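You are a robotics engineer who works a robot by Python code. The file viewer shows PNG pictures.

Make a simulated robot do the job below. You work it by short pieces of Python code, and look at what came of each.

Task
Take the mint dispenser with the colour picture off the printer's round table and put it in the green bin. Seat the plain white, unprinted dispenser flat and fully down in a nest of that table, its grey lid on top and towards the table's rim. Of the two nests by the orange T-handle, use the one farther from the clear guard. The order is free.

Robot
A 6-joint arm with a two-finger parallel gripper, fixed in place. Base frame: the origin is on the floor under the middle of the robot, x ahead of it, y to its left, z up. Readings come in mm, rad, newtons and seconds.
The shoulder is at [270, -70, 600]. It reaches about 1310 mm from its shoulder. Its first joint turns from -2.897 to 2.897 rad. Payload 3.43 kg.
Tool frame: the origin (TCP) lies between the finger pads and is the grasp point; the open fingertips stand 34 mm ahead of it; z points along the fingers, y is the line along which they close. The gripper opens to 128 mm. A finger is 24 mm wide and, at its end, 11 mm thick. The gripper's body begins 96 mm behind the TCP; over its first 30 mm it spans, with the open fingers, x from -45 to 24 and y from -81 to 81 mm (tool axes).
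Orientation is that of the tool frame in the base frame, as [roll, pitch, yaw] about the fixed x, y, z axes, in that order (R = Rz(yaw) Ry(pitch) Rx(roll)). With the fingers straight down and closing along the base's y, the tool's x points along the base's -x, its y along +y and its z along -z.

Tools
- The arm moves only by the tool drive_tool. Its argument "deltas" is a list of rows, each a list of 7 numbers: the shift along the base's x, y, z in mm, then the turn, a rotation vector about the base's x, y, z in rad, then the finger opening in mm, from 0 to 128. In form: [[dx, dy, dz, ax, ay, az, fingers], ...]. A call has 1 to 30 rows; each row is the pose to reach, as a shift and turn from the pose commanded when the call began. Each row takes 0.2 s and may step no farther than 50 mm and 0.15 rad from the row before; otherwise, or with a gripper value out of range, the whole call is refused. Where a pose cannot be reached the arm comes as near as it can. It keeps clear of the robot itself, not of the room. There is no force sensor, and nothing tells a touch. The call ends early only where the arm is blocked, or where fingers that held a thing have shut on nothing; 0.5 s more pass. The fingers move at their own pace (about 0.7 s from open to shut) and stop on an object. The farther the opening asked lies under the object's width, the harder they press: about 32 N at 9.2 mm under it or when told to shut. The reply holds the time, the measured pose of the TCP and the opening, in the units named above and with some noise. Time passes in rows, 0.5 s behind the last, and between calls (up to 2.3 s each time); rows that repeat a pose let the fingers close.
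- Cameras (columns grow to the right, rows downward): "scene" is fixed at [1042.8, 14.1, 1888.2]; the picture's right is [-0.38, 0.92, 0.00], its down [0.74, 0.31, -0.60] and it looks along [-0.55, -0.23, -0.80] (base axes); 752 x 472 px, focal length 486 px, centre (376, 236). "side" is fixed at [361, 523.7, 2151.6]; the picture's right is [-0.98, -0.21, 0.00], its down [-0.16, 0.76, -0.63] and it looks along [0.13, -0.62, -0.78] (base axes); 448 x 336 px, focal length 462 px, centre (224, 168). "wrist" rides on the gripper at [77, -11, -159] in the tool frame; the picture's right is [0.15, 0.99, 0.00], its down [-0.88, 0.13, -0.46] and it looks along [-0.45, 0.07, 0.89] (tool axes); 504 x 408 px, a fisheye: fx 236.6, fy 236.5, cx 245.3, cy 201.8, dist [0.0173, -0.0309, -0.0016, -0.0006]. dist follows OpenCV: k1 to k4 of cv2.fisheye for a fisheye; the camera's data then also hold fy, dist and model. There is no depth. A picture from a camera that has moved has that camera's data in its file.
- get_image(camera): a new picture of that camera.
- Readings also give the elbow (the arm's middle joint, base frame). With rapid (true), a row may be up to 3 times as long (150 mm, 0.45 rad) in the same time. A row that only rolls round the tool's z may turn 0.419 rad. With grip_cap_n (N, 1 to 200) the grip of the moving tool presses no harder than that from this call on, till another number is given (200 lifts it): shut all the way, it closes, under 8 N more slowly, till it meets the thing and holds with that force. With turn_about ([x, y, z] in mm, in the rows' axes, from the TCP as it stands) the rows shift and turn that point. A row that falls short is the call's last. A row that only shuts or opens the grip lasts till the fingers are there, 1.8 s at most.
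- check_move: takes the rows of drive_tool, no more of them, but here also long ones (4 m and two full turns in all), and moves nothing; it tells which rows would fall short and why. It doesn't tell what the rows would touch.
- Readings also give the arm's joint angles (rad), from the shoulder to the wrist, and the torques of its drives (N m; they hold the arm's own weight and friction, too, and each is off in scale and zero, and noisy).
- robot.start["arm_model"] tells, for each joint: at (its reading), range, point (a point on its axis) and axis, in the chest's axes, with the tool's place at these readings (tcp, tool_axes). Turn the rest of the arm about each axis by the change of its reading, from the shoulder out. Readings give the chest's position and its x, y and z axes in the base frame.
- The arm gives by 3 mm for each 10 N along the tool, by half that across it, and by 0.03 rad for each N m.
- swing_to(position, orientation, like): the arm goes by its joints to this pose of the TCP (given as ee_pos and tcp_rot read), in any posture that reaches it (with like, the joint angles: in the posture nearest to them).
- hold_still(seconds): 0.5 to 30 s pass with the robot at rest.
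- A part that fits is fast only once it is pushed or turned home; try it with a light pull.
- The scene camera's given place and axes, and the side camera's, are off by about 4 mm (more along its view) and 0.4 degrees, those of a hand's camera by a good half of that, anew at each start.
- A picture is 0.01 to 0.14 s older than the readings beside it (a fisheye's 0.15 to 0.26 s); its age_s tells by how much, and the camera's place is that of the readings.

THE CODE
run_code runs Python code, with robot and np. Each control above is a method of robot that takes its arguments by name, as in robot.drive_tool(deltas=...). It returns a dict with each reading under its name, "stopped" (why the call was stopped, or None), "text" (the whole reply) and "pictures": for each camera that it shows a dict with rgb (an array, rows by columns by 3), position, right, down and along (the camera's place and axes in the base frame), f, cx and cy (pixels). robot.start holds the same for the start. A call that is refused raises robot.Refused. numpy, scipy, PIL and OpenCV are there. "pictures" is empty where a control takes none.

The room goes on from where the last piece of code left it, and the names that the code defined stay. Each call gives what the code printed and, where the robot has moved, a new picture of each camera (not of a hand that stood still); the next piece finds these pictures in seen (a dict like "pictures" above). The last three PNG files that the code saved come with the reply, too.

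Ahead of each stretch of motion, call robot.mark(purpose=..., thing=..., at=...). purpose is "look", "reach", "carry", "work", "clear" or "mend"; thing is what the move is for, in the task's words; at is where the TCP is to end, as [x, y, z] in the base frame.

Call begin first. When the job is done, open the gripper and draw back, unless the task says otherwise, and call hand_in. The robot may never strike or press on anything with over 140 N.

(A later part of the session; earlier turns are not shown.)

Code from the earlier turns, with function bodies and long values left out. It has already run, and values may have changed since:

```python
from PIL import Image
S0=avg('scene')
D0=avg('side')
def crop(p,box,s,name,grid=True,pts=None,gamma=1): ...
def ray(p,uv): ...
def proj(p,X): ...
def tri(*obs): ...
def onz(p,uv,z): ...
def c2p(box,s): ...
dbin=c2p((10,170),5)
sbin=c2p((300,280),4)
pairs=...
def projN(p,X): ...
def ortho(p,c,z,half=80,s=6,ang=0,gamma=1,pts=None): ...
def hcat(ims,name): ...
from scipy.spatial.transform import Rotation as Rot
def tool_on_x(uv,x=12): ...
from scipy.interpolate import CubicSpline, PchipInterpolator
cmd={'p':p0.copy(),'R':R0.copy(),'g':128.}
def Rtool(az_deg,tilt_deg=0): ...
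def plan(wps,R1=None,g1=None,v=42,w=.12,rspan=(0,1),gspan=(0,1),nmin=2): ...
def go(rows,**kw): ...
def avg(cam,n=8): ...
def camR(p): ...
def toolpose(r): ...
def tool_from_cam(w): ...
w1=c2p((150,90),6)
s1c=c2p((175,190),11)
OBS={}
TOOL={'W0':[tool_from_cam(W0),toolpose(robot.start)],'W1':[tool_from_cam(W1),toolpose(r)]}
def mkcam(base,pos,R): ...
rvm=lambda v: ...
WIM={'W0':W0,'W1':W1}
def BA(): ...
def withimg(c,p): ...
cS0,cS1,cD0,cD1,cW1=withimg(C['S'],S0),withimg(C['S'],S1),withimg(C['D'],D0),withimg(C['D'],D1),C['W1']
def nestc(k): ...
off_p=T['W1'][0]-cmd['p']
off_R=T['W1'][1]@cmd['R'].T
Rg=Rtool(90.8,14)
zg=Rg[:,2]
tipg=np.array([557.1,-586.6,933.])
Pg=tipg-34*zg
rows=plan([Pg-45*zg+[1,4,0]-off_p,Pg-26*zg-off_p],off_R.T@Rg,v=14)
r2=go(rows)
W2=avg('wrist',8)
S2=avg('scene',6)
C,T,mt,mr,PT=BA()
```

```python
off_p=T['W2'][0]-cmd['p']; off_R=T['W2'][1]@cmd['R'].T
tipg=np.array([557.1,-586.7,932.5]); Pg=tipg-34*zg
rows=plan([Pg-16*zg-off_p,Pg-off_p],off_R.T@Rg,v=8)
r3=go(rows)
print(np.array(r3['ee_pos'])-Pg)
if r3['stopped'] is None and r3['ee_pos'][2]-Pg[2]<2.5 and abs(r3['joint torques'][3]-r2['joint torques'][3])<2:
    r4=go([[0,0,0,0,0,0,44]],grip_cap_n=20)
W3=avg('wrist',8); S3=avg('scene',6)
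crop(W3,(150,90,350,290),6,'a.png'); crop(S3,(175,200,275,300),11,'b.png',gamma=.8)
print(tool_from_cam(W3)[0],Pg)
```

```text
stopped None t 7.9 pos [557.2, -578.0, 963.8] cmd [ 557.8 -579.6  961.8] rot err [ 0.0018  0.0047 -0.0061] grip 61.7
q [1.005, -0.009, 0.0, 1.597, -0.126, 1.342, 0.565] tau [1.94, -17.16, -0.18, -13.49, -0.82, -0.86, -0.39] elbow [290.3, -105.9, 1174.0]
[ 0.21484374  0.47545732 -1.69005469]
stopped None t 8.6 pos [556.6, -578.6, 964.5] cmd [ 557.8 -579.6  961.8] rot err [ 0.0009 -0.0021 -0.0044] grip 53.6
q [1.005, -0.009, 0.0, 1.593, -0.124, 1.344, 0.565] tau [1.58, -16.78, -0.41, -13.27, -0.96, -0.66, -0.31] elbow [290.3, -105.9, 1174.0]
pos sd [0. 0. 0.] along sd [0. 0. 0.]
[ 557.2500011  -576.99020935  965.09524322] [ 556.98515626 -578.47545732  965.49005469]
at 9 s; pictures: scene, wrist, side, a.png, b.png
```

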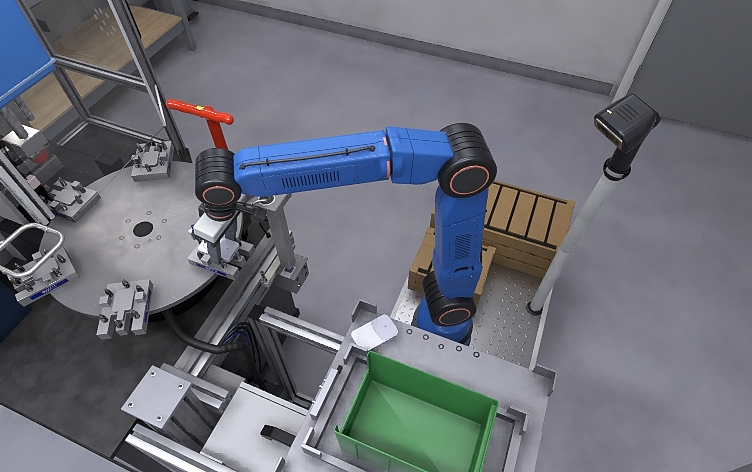

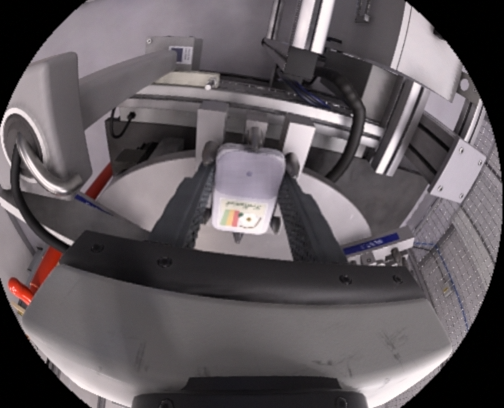

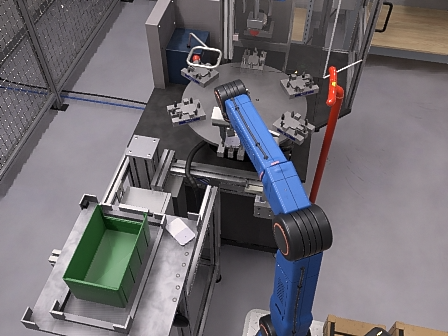

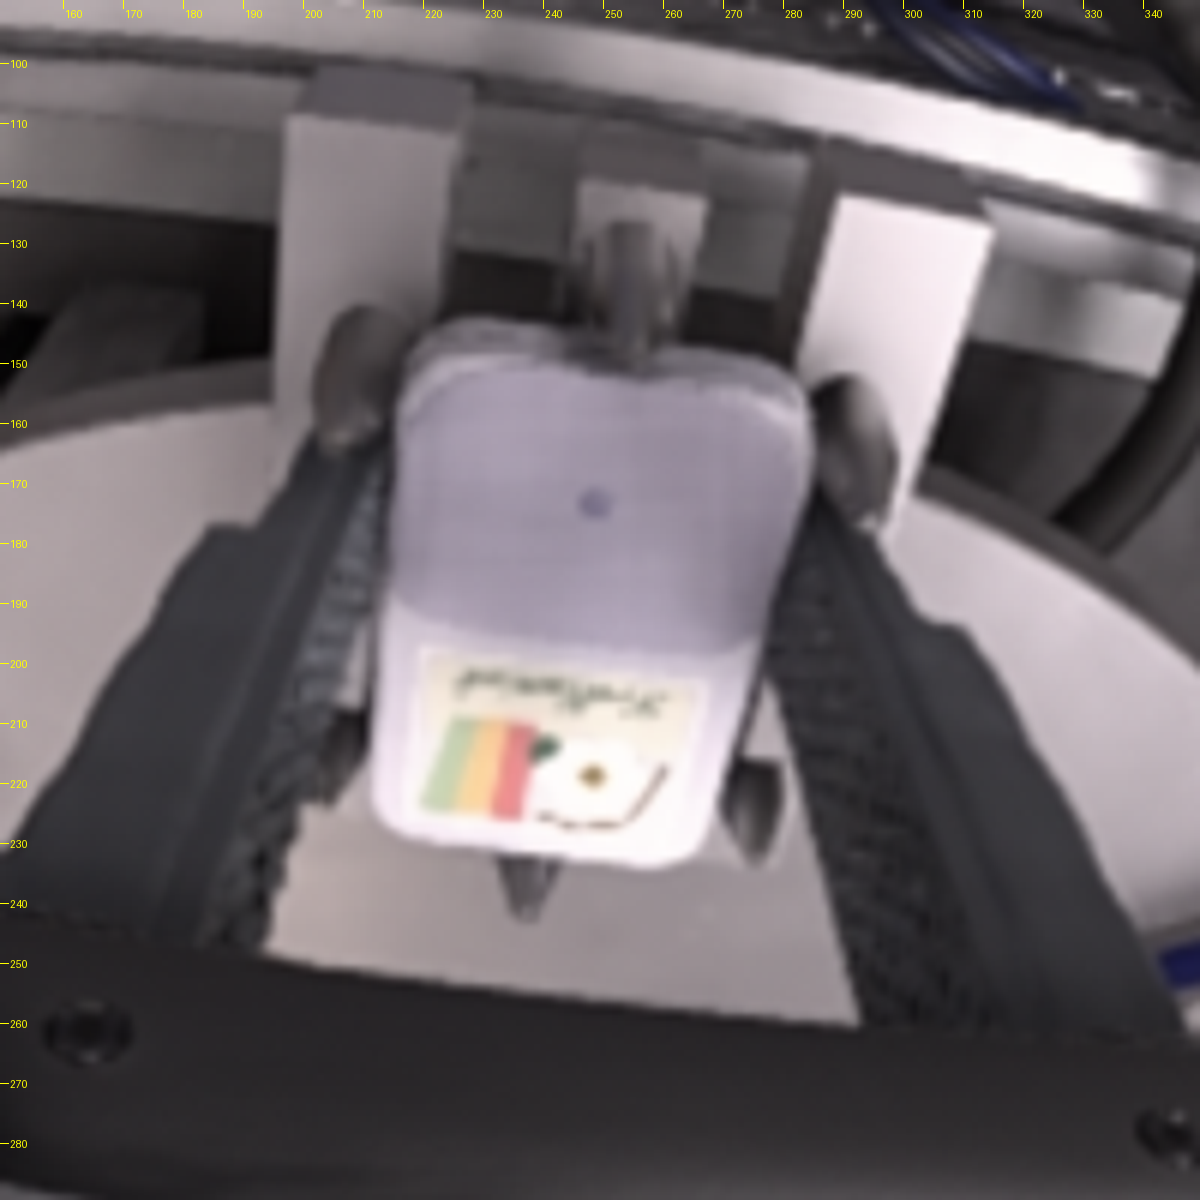

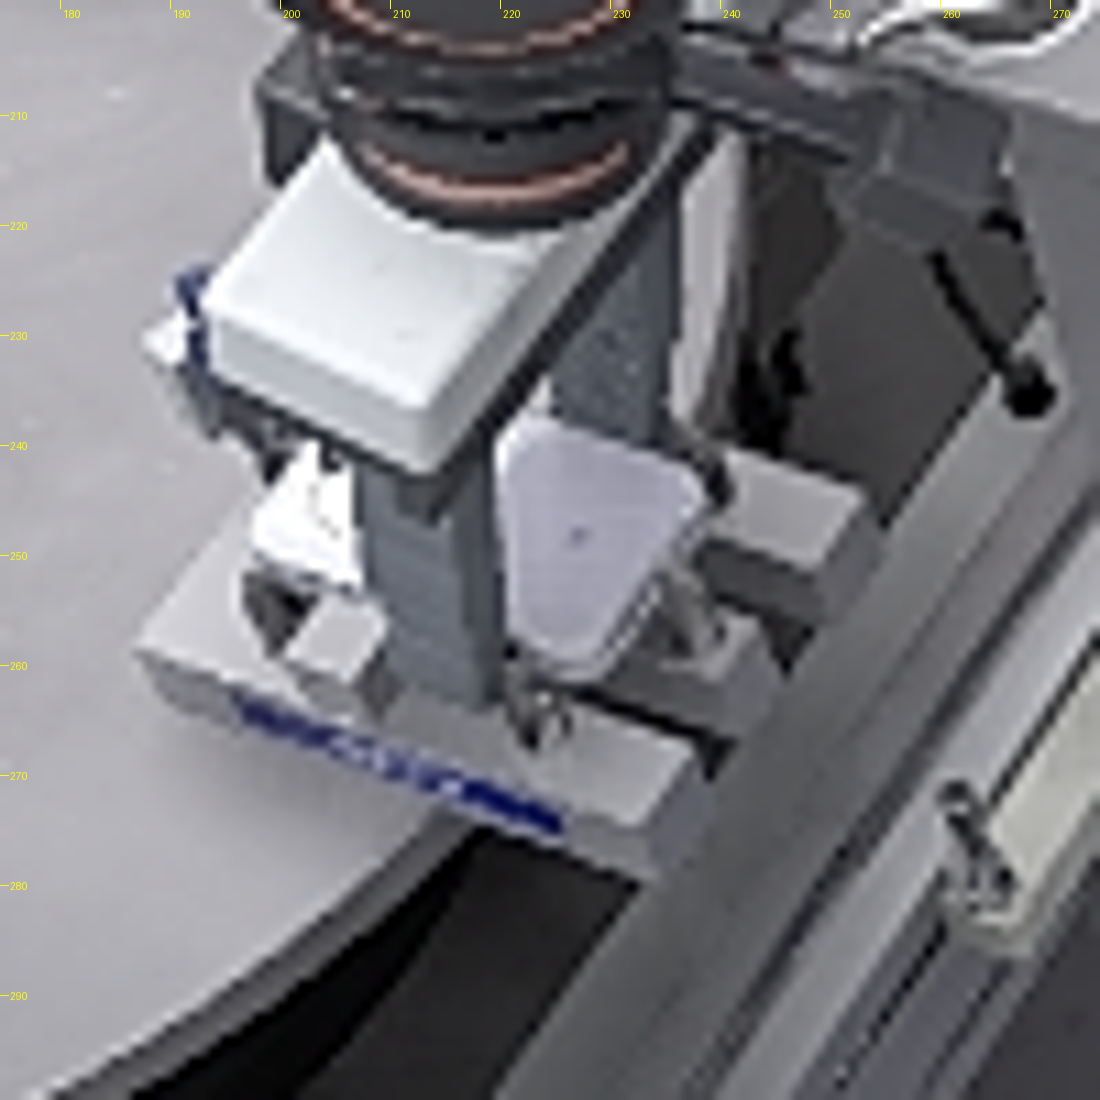

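```python
TOOL['W3']=[tool_from_cam(W3),toolpose(r4)]; WIM['W3']=W3
for k,q in {'n0 +x out':(995,225),'n0 +x in':(840,192),'n0 -x in':(462,132),'n0 -x out':(288,114),'pin in tip':(526,923),'pin +- tip':(754,867),'pin ++ tip':(868,524),'pin -+ tip':(334,452)}.items(): OBS[k]['W3']=w1(*q)
import io,contextlib
def BAq(show=()):
    b=io.StringIO()
    with contextlib.redirect_stdout(b): o=BA()
    for l in b.getvalue().splitlines():
        if any(l.startswith(s) for s in show+('cam','sd')): print(l)
    return o
C,T,mt,mr,PT=BAq(('n0','pin','ring','plain','printed'))
cS,cD=C['S'],C['D']
for k in pairs:
    if k[:2] in('bi','br','T '): print(k,tri((cS,pairs[k][0]),(cD,pairs[k][1])))
for z in (958,964,970,976):
    print(z,onz(cS,sbin(290,405),z).round(1),onz(cS,sbin(724,578),z).round(1),onz(cD,dbin(480,297),z).round(1),onz(cD,dbin(577,688),z).round(1),onz(cD,dbin(330,640),z).round(1))
```

```text
printed dot [ 557.2 -571.6  947.3] 0.7
plain dot [ 614.3 -144.3  976. ] 0.3
ring1 [599.3 -96.5 961.1] 0.0
ring2 [598.4 -61.1 961. ] 0.3
ring3 [605.9 -25.1 961.6] 0.2
ring4 [596.8   9.6 962.6] 0.1
ring5 [595.5  46.1 961.9] 0.1
n0 +x out [ 603.9 -531.6  923.8] 1.5
n0 +x in [ 581.9 -532.1  923.8] 0.9
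n0 -x in [ 532.5 -532.4  924.1] 0.9
n0 -x out [ 509.6 -533.7  922.5] 0.8
n0 inner +x [ 606.6 -660.5  923.5] 1.1
pin in tip [ 558.8 -647.5  955. ] 1.1
pin +- tip [ 592.9 -631.2  950.9] 1.3
pin ++ tip [ 592.2 -566.5  948.4] 0.9
pin -+ tip [ 523.  -569.4  946.2] 1.3
cam [ 0.6 -2.  -0.5 -2.1  7.7 -0.3 -0.5  0.8  5.4 -2.   2.7 -0.2 -2.8 -0.5
sd first pt [0.53 1.3  2.02]
brk outer corner top (array([ 588. , -214.4,  996. ]), [1.1, 1.1])
brk outer end -y side (array([ 625.4, -215.6,  994.3]), [0.3, 0.3])
brk outer end -x side (array([ 585.9, -175.5,  999.3]), [0.3, 0.3])
brk inner corner (array([ 688.1, -186.8, 1003.2]), [0.0, 0.0])
brk inner end (array([ 688.1, -155.1, 1004.8]), [0.9, 0.9])
bin corner 1 (array([ 720.3, -134.7, 1079. ]), [0.9, 0.9])
bin corner 2 (array([ 718.3,   95.8, 1077.2]), [0.7, 0.7])
bin corner 3 (array([ 862.9, -133.7, 1076.4]), [1.2, 1.2])
T end1 (array([ 243.4, -938.4, 1035.5]), [0.7, 0.7])
T end2 (array([ 240.5, -745.7, 1039.5]), [0.3, 0.3])
958 [ 725.3 -127.   958. ] [724.   90.7 958. ] [ 860.2 -127.8  958. ] [719.8  93.1 958. ] [860.7  95.2 958. ]
964 [ 727.4 -126.1  964. ] [726.   90.2 964. ] [ 857.7 -124.5  964. ] [718.   95.3 964. ] [858.2  97.3 964. ]
970 [ 729.4 -125.2  970. ] [728.1  89.7 970. ] [ 855.2 -121.2  970. ] [716.2  97.5 970. ] [855.7  99.5 970. ]
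976 [ 731.5 -124.3  976. ] [730.2  89.2 976. ] [ 852.7 -118.   976. ] [714.4  99.6 976. ] [853.2 101.6 976. ]
at 9 s; pictures: none, as the robot has not moved
```

```python
def plan2(wps,R1=None,g1=None,vmax=44,up=(6,14,24,34),dn=(5,12,22,34),rspan=(0,1),gspan=(0,1)):
    pts=np.array([cmd['p']]+[np.array(q,float) for q in wps])
    L=np.r_[0,np.cumsum(np.linalg.norm(np.diff(pts,axis=0),axis=1))]
    q=PchipInterpolator(L,pts)(np.linspace(0,L[-1],2000)); A=np.r_[0,np.cumsum(np.linalg.norm(np.diff(q,axis=0),axis=1))]
    rest=A[-1]-sum(up)-sum(dn); n=max(0,int(np.ceil(rest/vmax)))
    st=np.r_[up,[vmax]*n,dn[::-1]]; s=np.cumsum(st)/st.sum()
    R1=cmd['R'] if R1 is None else R1; g1=cmd['g'] if g1 is None else g1
    rv=Rot.from_matrix(R1@cmd['R'].T).as_rotvec()
    Pp=np.stack([np.interp(s*A[-1],A,q[:,i]) for i in range(3)],1)-cmd['p']
    fr=np.clip((s-rspan[0])/(rspan[1]-rspan[0]),0,1); fg=np.clip((s-gspan[0])/(gspan[1]-gspan[0]),0,1)
    rows=np.c_[Pp,fr[:,None]*rv,cmd['g']+(g1-cmd['g'])*fg]
    dd=np.diff(np.vstack([np.zeros(6),rows[:,:6]]),axis=0)
    print('rows',len(rows),'max step',np.linalg.norm(dd[:,:3],axis=1).max().round(1),np.linalg.norm(dd[:,3:],axis=1).max().round(3))
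    return rows
c=cmd['p']
rows=plan2([c+[0,0,10],c+[0,2.5,21],c+[0,14,33],c+[0,45,41],c+[6,85,54],(610,-410,1085),(700,-250,1145),(778,-65,1140),(790,-22,1095)],vmax=46,up=(4,6,8,11,16,24,34),dn=(8,18,32))
print((rows[:,:3]+c).round(0)); print(robot.check_move(deltas=rows.tolist())['text'])
robot.mark(purpose='carry',thing='mint dispenser with the colour picture',at=[790,-20,1001])
r5=go(rows)
W4=avg('wrist',8); S4=avg('scene',4)
crop(W4,(0,0,504,408),2,'a.png')
```

```text
rows 22 max step 44.7 0.0
[[ 558. -580.  966.]
 [ 558. -580.  972.]
 [ 558. -578.  979.]
 [ 558. -573.  989.]
 [ 558. -560.  997.]
 [ 558. -538. 1002.]
 [ 561. -506. 1011.]
 [ 573. -469. 1033.]
 [ 591. -440. 1061.]
 [ 611. -408. 1086.]
 [ 631. -373. 1105.]
 [ 652. -338. 1123.]
 [ 673. -301. 1137.]
 [ 694. -262. 1144.]
 [ 713. -222. 1145.]
 [ 732. -182. 1144.]
 [ 750. -140. 1144.]
 [ 766.  -99. 1142.]
 [ 780.  -57. 1138.]
 [ 786.  -36. 1116.]
 [ 789.  -26. 1101.]
 [ 790.  -22. 1095.]]
every row is in reach
stopped stopped in row 22: the held thing left the tool; the commanded pose is now the measured one t 13.6 pos [788.6, -20.7, 1097.1] cmd [ 790.  -22. 1095.] rot err [-0.0002  0.0056  0.0016] grip 47.5
q [-0.211, 0.04, 0.0, 1.26, -0.253, 1.873, 1.688] tau [1.72, -18.31, -0.03, -11.86, -0.85, -0.44, -0.35] elbow [335.5, -57.5, 1171.0]
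pos sd [0. 0. 0.] along sd [0. 0. 0.]
at 14 s; pictures: scene, wrist, side, a.png
```

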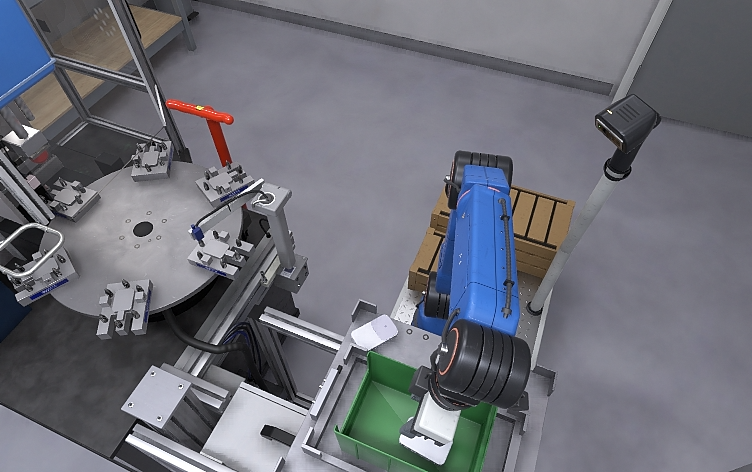

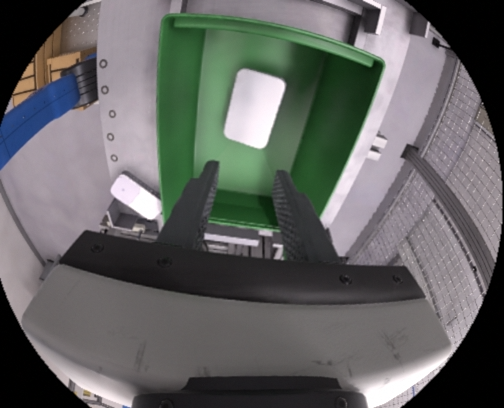

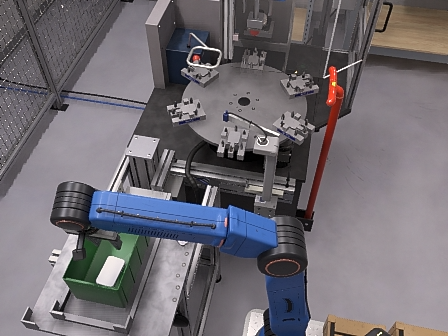

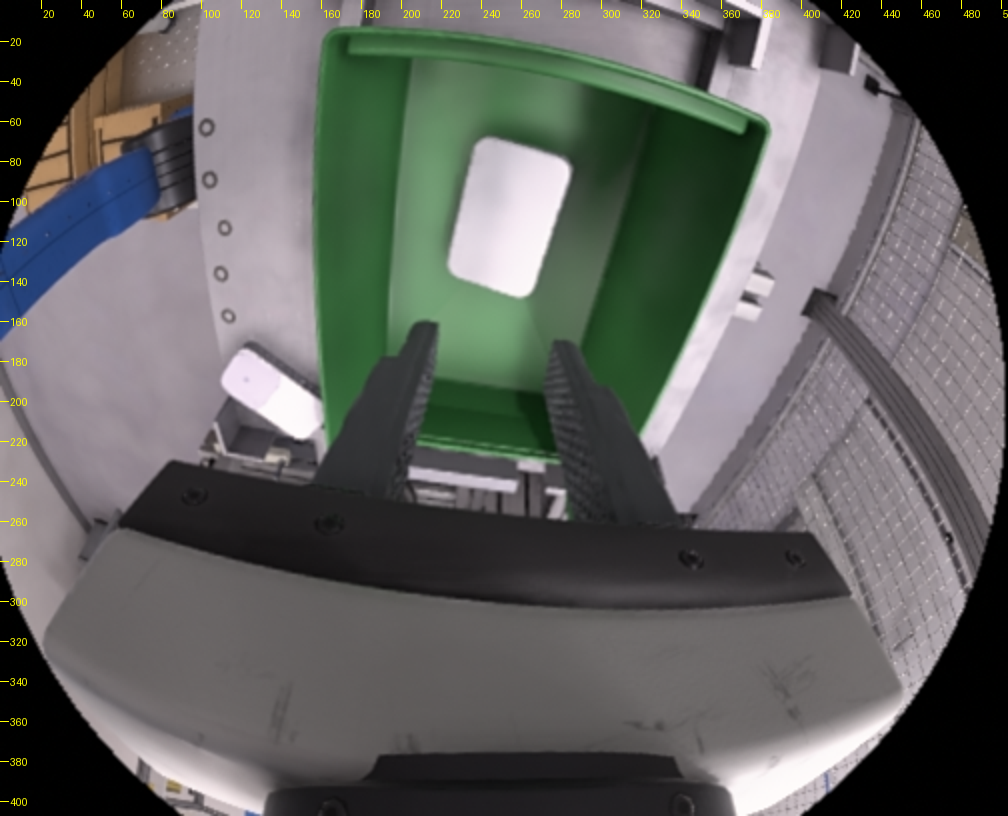

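```python
print(r5['text']); print(r4['text'])
cmd['p'],cmd['R']=toolpose(r5); cmd['g']=47.5
D4=avg('side',6)
crop(W4,(90,50,310,250),5,'a.png')
crop(D4,(50,220,170,320),9,'b.png')
dif=np.abs(S4['f32']/S4['f32'].mean()-S0['f32']/S0['f32'].mean()).mean(2)*400
hcat([Image.fromarray(np.clip(dif,0,255).astype(np.uint8)).convert('RGB').resize((1504,944))],'c.png')
```

```text
time_s: 13.6
ee_pos: [788.6, -20.7, 1097.1]
tcp_rot: [3.14, 0.246, 1.593]
gripper_width: 47.5
joint angles: [-0.211, 0.04, 0.0, 1.26, -0.253, 1.873, 1.688]
joint torques: [1.72, -18.31, -0.03, -11.86, -0.85, -0.44, -0.35]
elbow: [335.5, -57.5, 1171.0]
joints allow a turn about the tool's z of: [1.222, -4.538]
chest position: [270.3, 0.1, 598.2]
chest axes: [[1.0, 0.0001, -0.0016], [-0.0001, 1.0, 0.0005], [0.0016, -0.0005, 1.0]]
stopped in row 22: the held thing left the tool; the commanded pose is now the measured one
time_s: 8.6
ee_pos: [556.6, -578.6, 964.5]
tcp_rot: [3.132, 0.245, 1.585]
gripper_width: 53.6
joint angles: [1.005, -0.009, 0.0, 1.593, -0.124, 1.344, 0.565]
joint torques: [1.58, -16.78, -0.41, -13.27, -0.96, -0.66, -0.31]
elbow: [290.3, -105.9, 1174.0]
joints allow a turn about the tool's z of: [2.443, -3.491]
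chest position: [270.4, -0.3, 598.8]
chest axes: [[1.0, 0.0, -0.0013], [0.0, 1.0, 0.0016], [0.0013, -0.0016, 1.0]]
at 14 s; pictures: a.png, b.png, c.png
```

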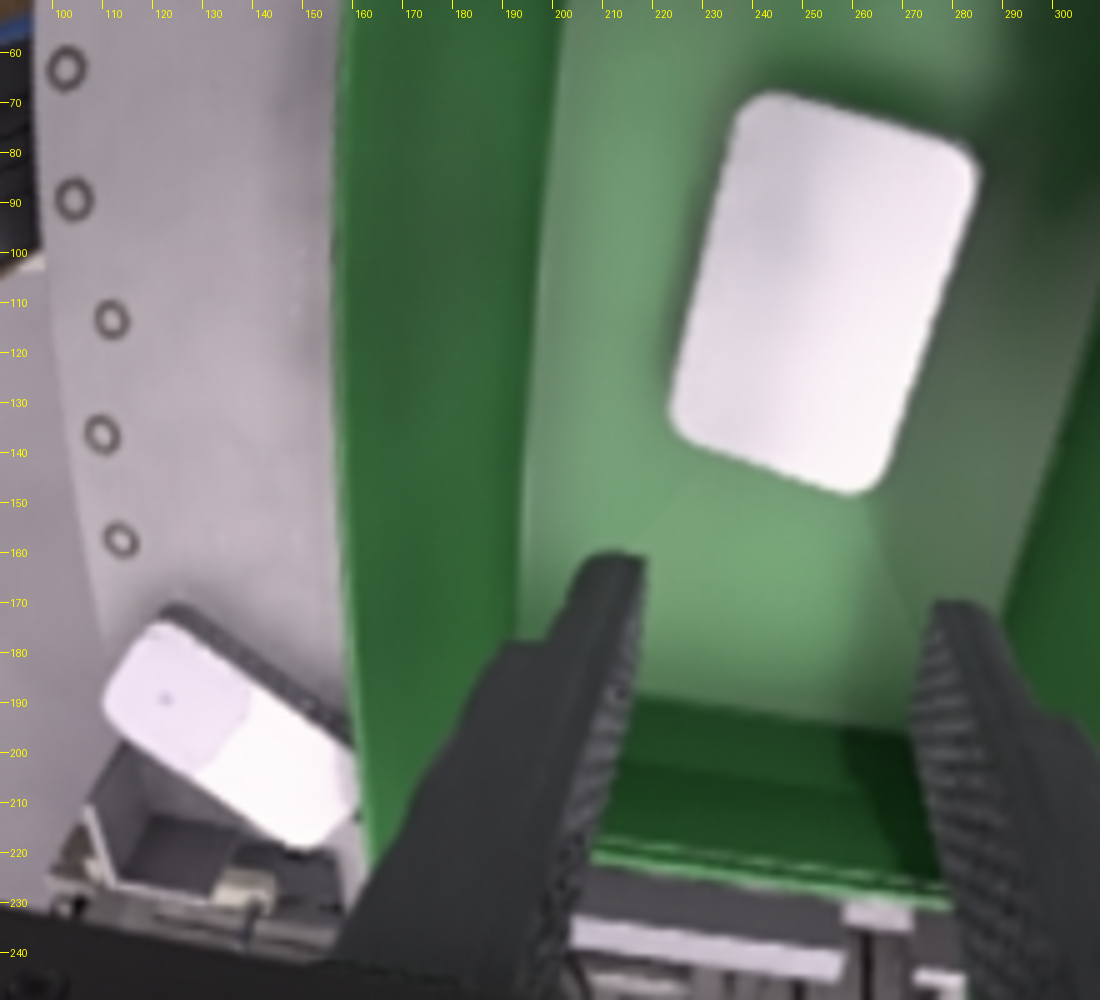

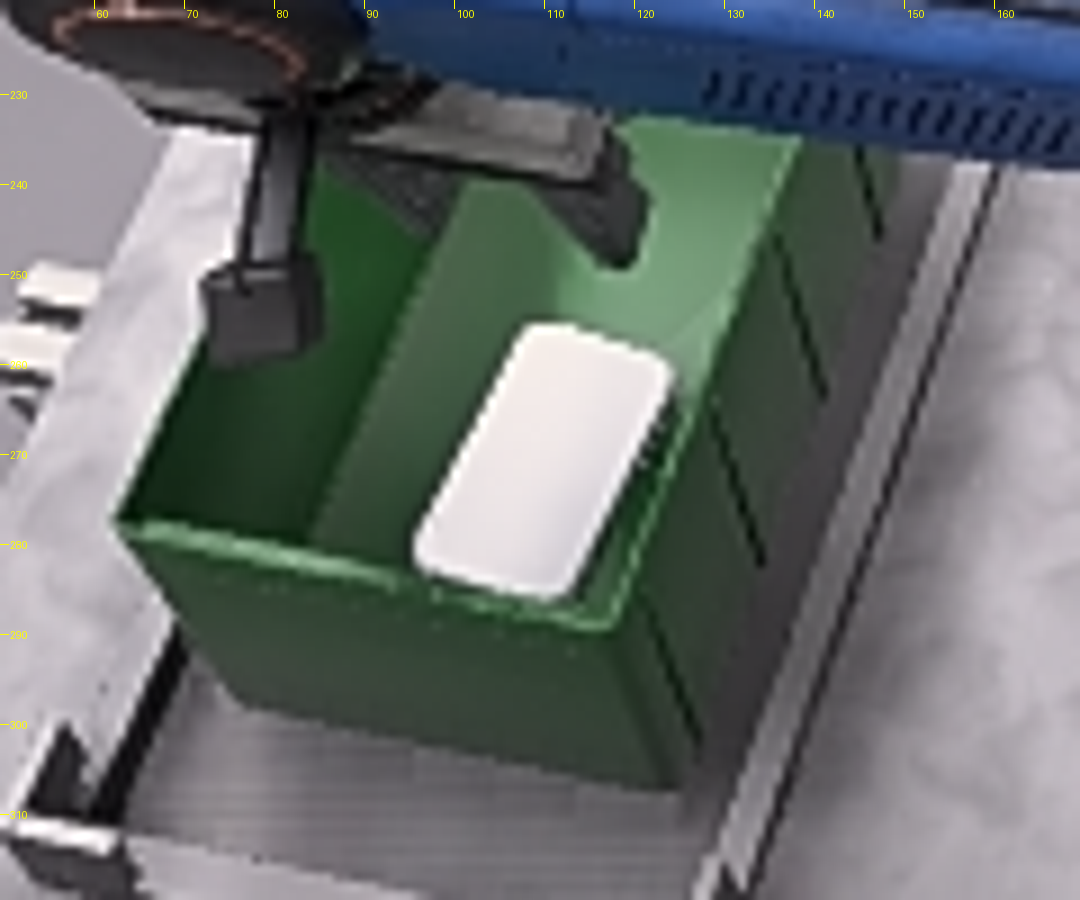

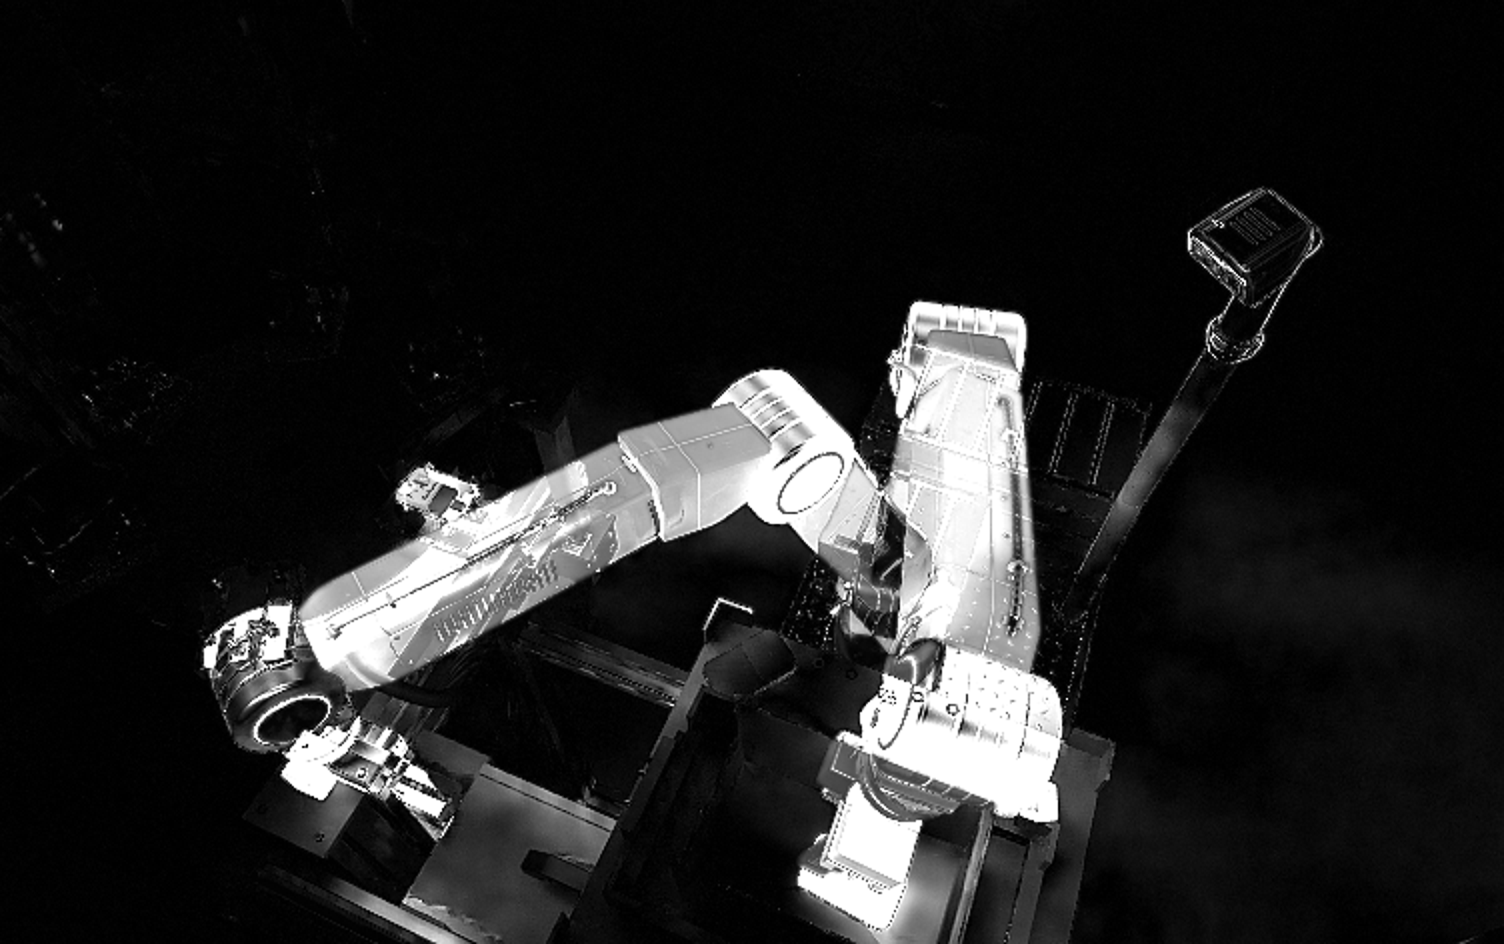

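```python
w4=c2p((90,50),5)
TOOL['W4']=[tool_from_cam(W4),toolpose(r5)]; WIM['W4']=W4
print(TOOL['W4'][0][0])
for k,q in {'ring5':(67,68),'ring4':(74,199),'ring3':(112,319),'ring2':(103,434),'ring1':(121,541),'plain dot':(166,699)}.items(): OBS[k]['W4']=w4(*q)
C,T,mt,mr,PT=BAq(('n0','pin','ring','plain','printed'))
print(T['W4'][0],T['W3'][0])
hcat([ortho(p,(785,15),977,60,6) for p in (C['W4'],withimg(C['D'],D4))],'a.png')
hcat([ortho(p,(633.5,-159),975,70,3.8,np.radians(53)) for p in (C['W4'],withimg(C['S'],S0),withimg(C['D'],D0))],'b.png')
crop(W3,(180,130,320,250),9,'c.png',gamma=.6)
```

```text
[ 790.41926492  -20.55152669 1097.05075073]
printed dot [ 557.2 -571.4  947.6] 0.6
plain dot [ 614.1 -145.   975.2] 0.5
ring1 [599.5 -97.4 961.2] 0.2
ring2 [598.4 -62.  960.6] 0.3
ring3 [606.1 -26.1 961.1] 0.2
ring4 [597.    8.5 961.8] 0.2
ring5 [595.7  44.8 961.2] 0.5
n0 +x out [ 603.9 -531.4  924.3] 1.4
n0 +x in [ 581.9 -531.9  924.2] 0.9
n0 -x in [ 532.6 -532.2  924.5] 0.8
n0 -x out [ 509.7 -533.5  923. ] 0.7
n0 inner +x [ 606.5 -660.1  924.1] 1.0
pin in tip [ 558.7 -647.2  955.4] 1.1
pin +- tip [ 592.8 -630.8  951.4] 1.3
pin ++ tip [ 592.2 -566.3  948.8] 0.9
pin -+ tip [ 523.1 -569.2  946.5] 1.3
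cam [ 0.7 -2.9 -2.6 -2.6  8.4 -1.1 -0.5 -0.3  3.4 -2.3  2.2 -0.4 -2.8 -0.5
sd first pt [0.52 1.27 1.96]
[ 789.56456355  -20.49169394 1097.113785  ] [ 556.46170441 -578.4186325   964.36459959]
at 14 s; pictures: a.png, b.png, c.png
```

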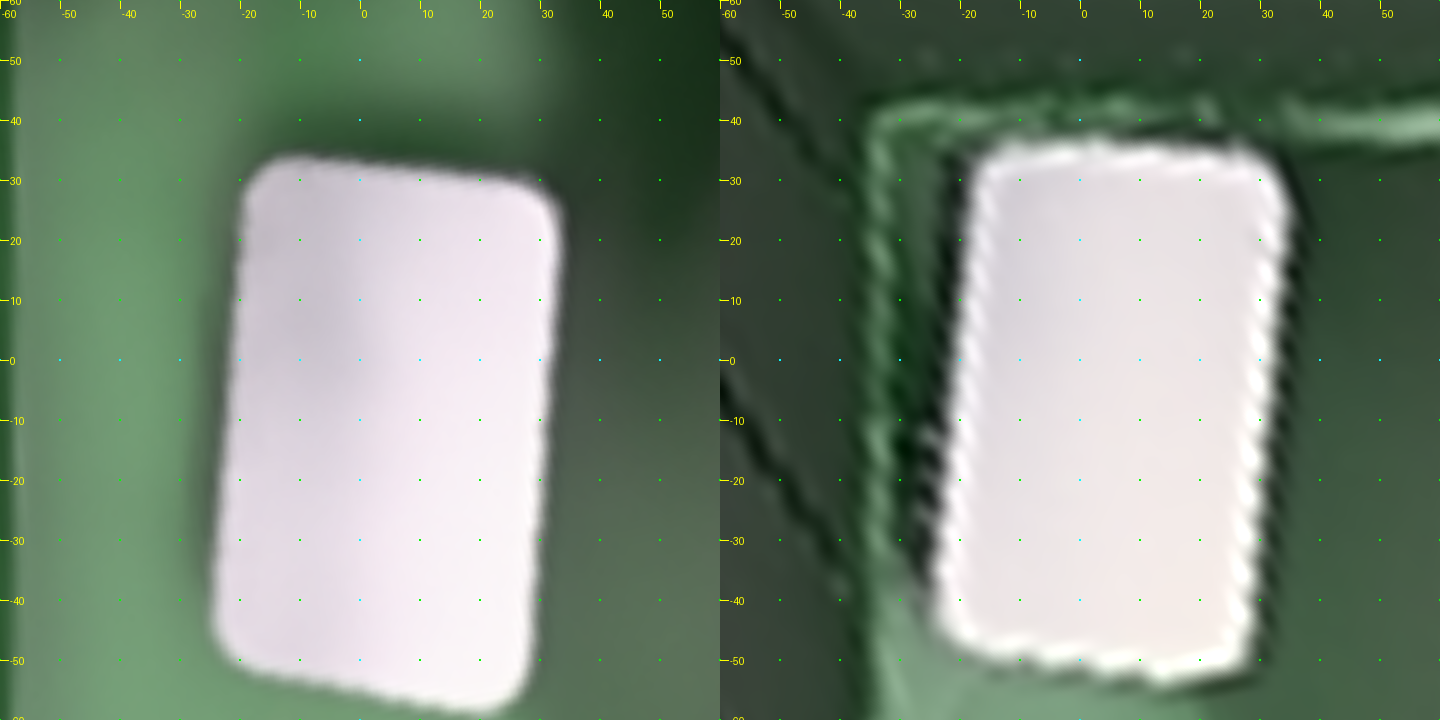

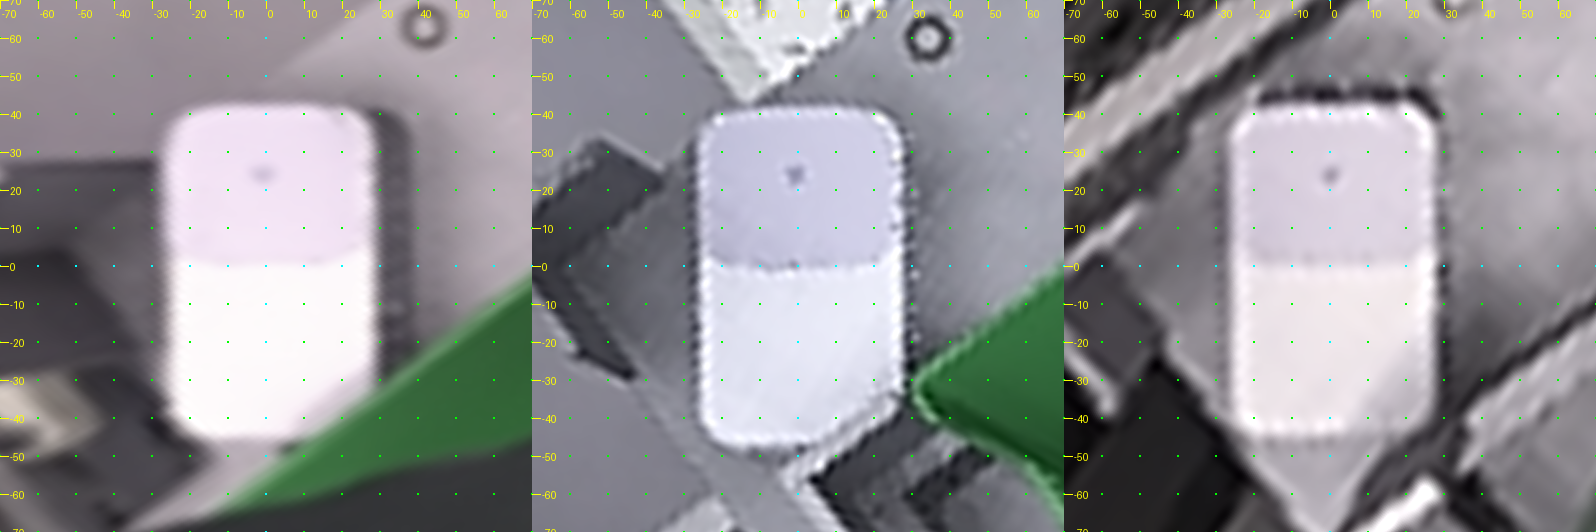

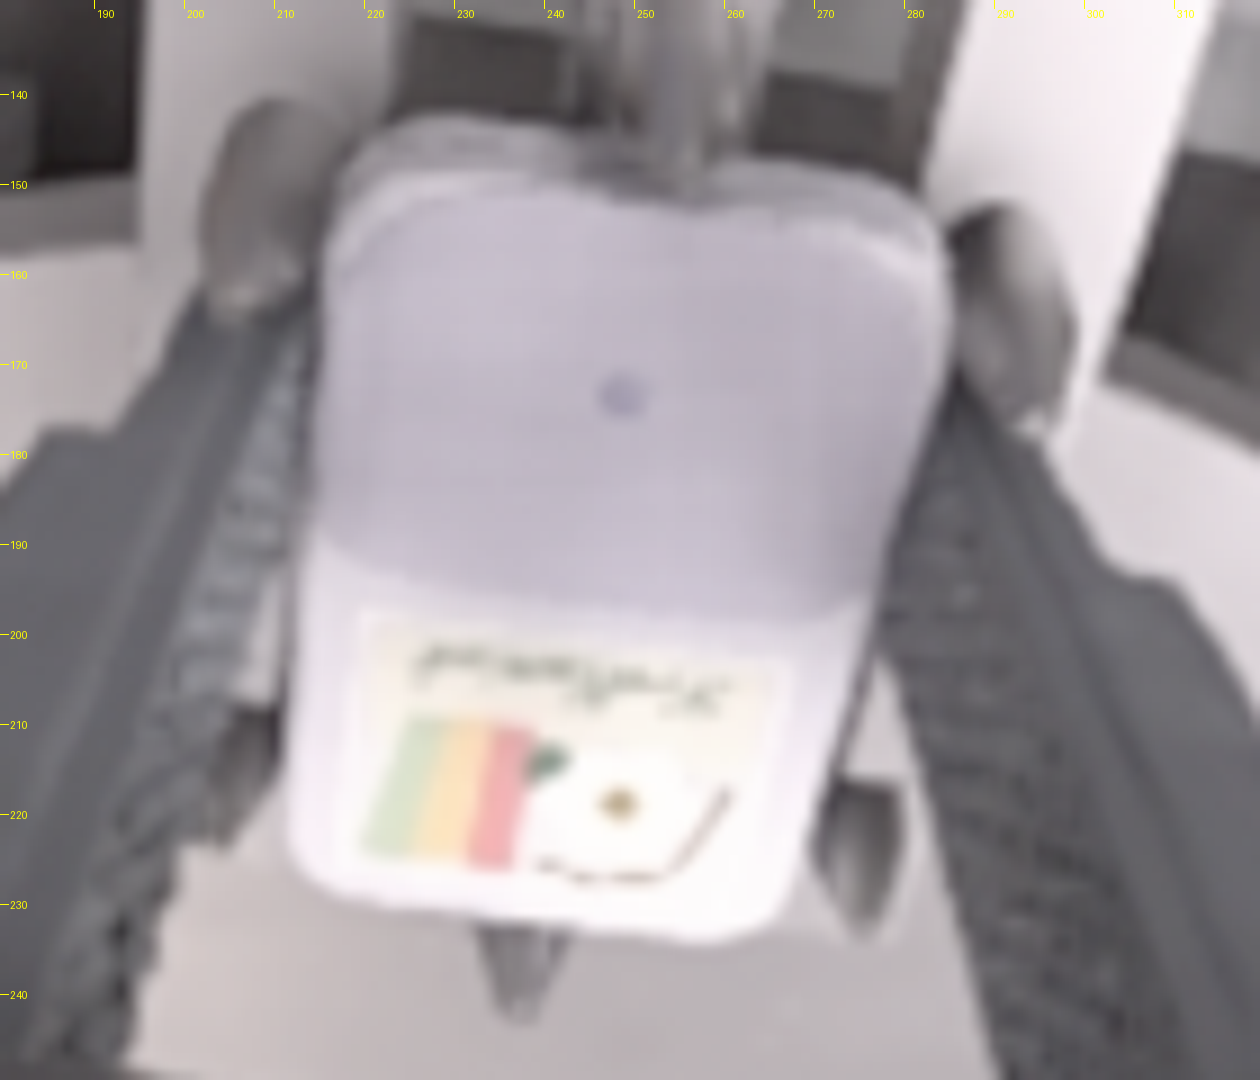

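```python
W5=avg('wrist',8); D5=avg('side',6)
print(W5['position'],W4['position'],np.abs(W5['f32']-W4['f32']).mean(),np.abs(D5['f32']-D4['f32']).mean())
crop(W5,(90,50,310,250),5,'a.png')
crop(D5,(50,220,170,320),9,'b.png')
```

```text
pos sd [0. 0. 0.] along sd [0. 0. 0.]
[ 776.3   92.4 1232.6] [ 776.3   92.4 1232.6] 3.351278821713871 0.34707348651266057
at 14 s; pictures: a.png, b.png
```

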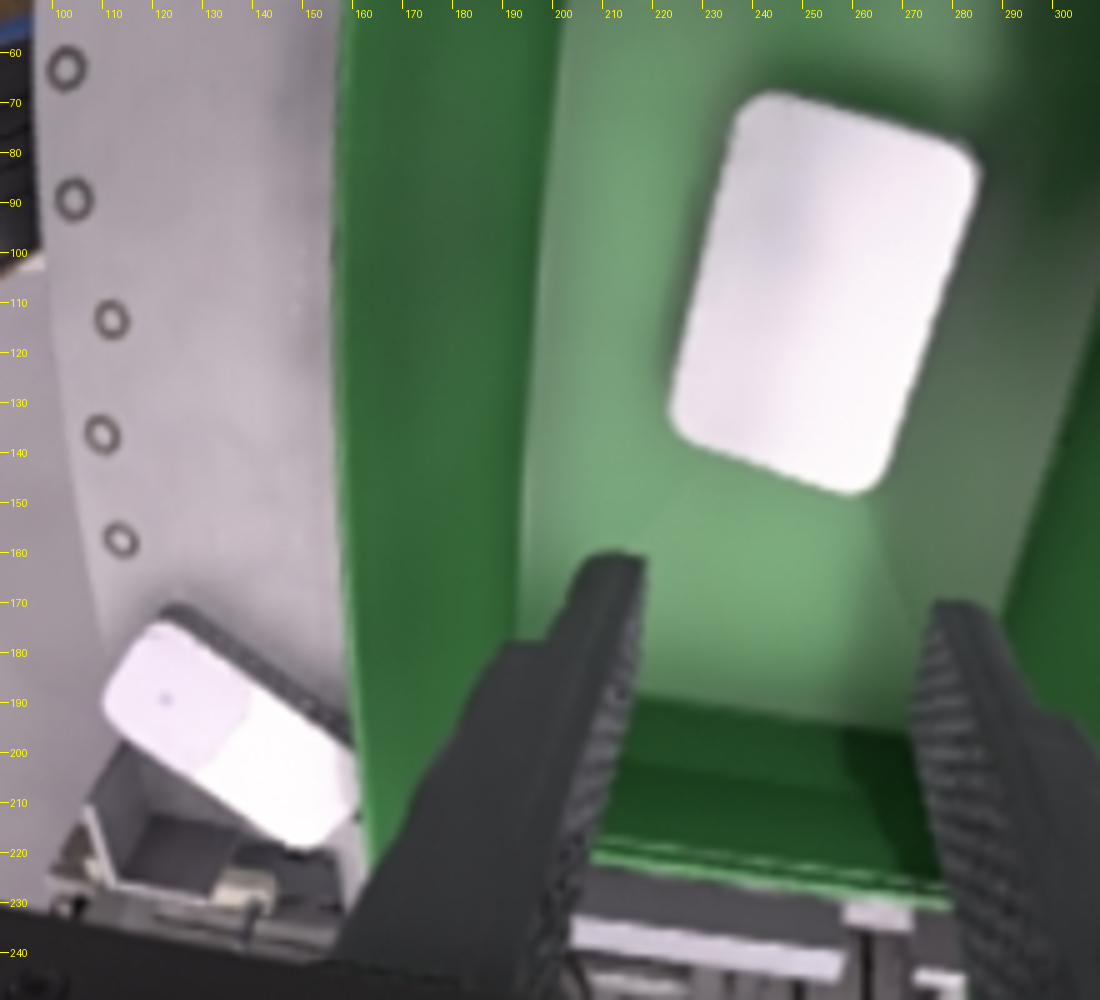

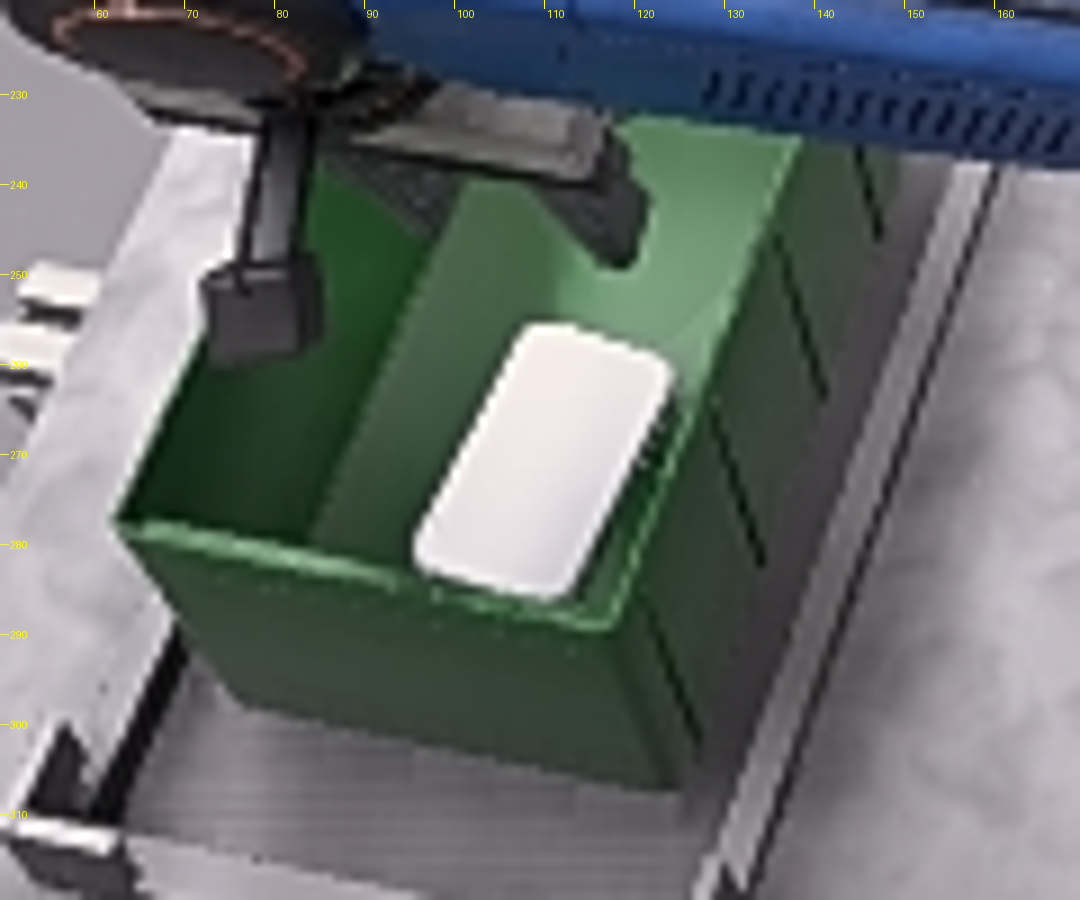

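```python
robot.mark(purpose='mend',thing='mint dispenser with the colour picture',at=cmd['p'].round().tolist())
r6=robot.hold_still(seconds=0.5); print(r6['text'])
W5=avg('wrist',8); D5=avg('side',6); S5=avg('scene',4)
print(tool_from_cam(W5)[0])
crop(W5,(90,50,310,250),5,'a.png')
crop(D5,(50,220,170,320),9,'b.png')
```

```text
time_s: 14.2
ee_pos: [788.6, -20.8, 1097.0]
tcp_rot: [3.14, 0.246, 1.593]
gripper_width: 44.5
joint angles: [-0.211, 0.04, 0.0, 1.26, -0.253, 1.873, 1.688]
joint torques: [1.45, -17.9, -0.26, -12.39, -0.94, -0.37, -0.31]
elbow: [335.5, -57.5, 1171.0]
chest position: [270.3, -0.0, 598.2]
chest axes: [[1.0, 0.0, -0.0016], [0.0, 1.0, 0.0005], [0.0016, -0.0005, 1.0]]
pos sd [0. 0. 0.] along sd [0. 0. 0.]
[ 790.3788148   -20.65731232 1097.05136457]
at 14 s; pictures: scene, wrist, side, a.png, b.png
```

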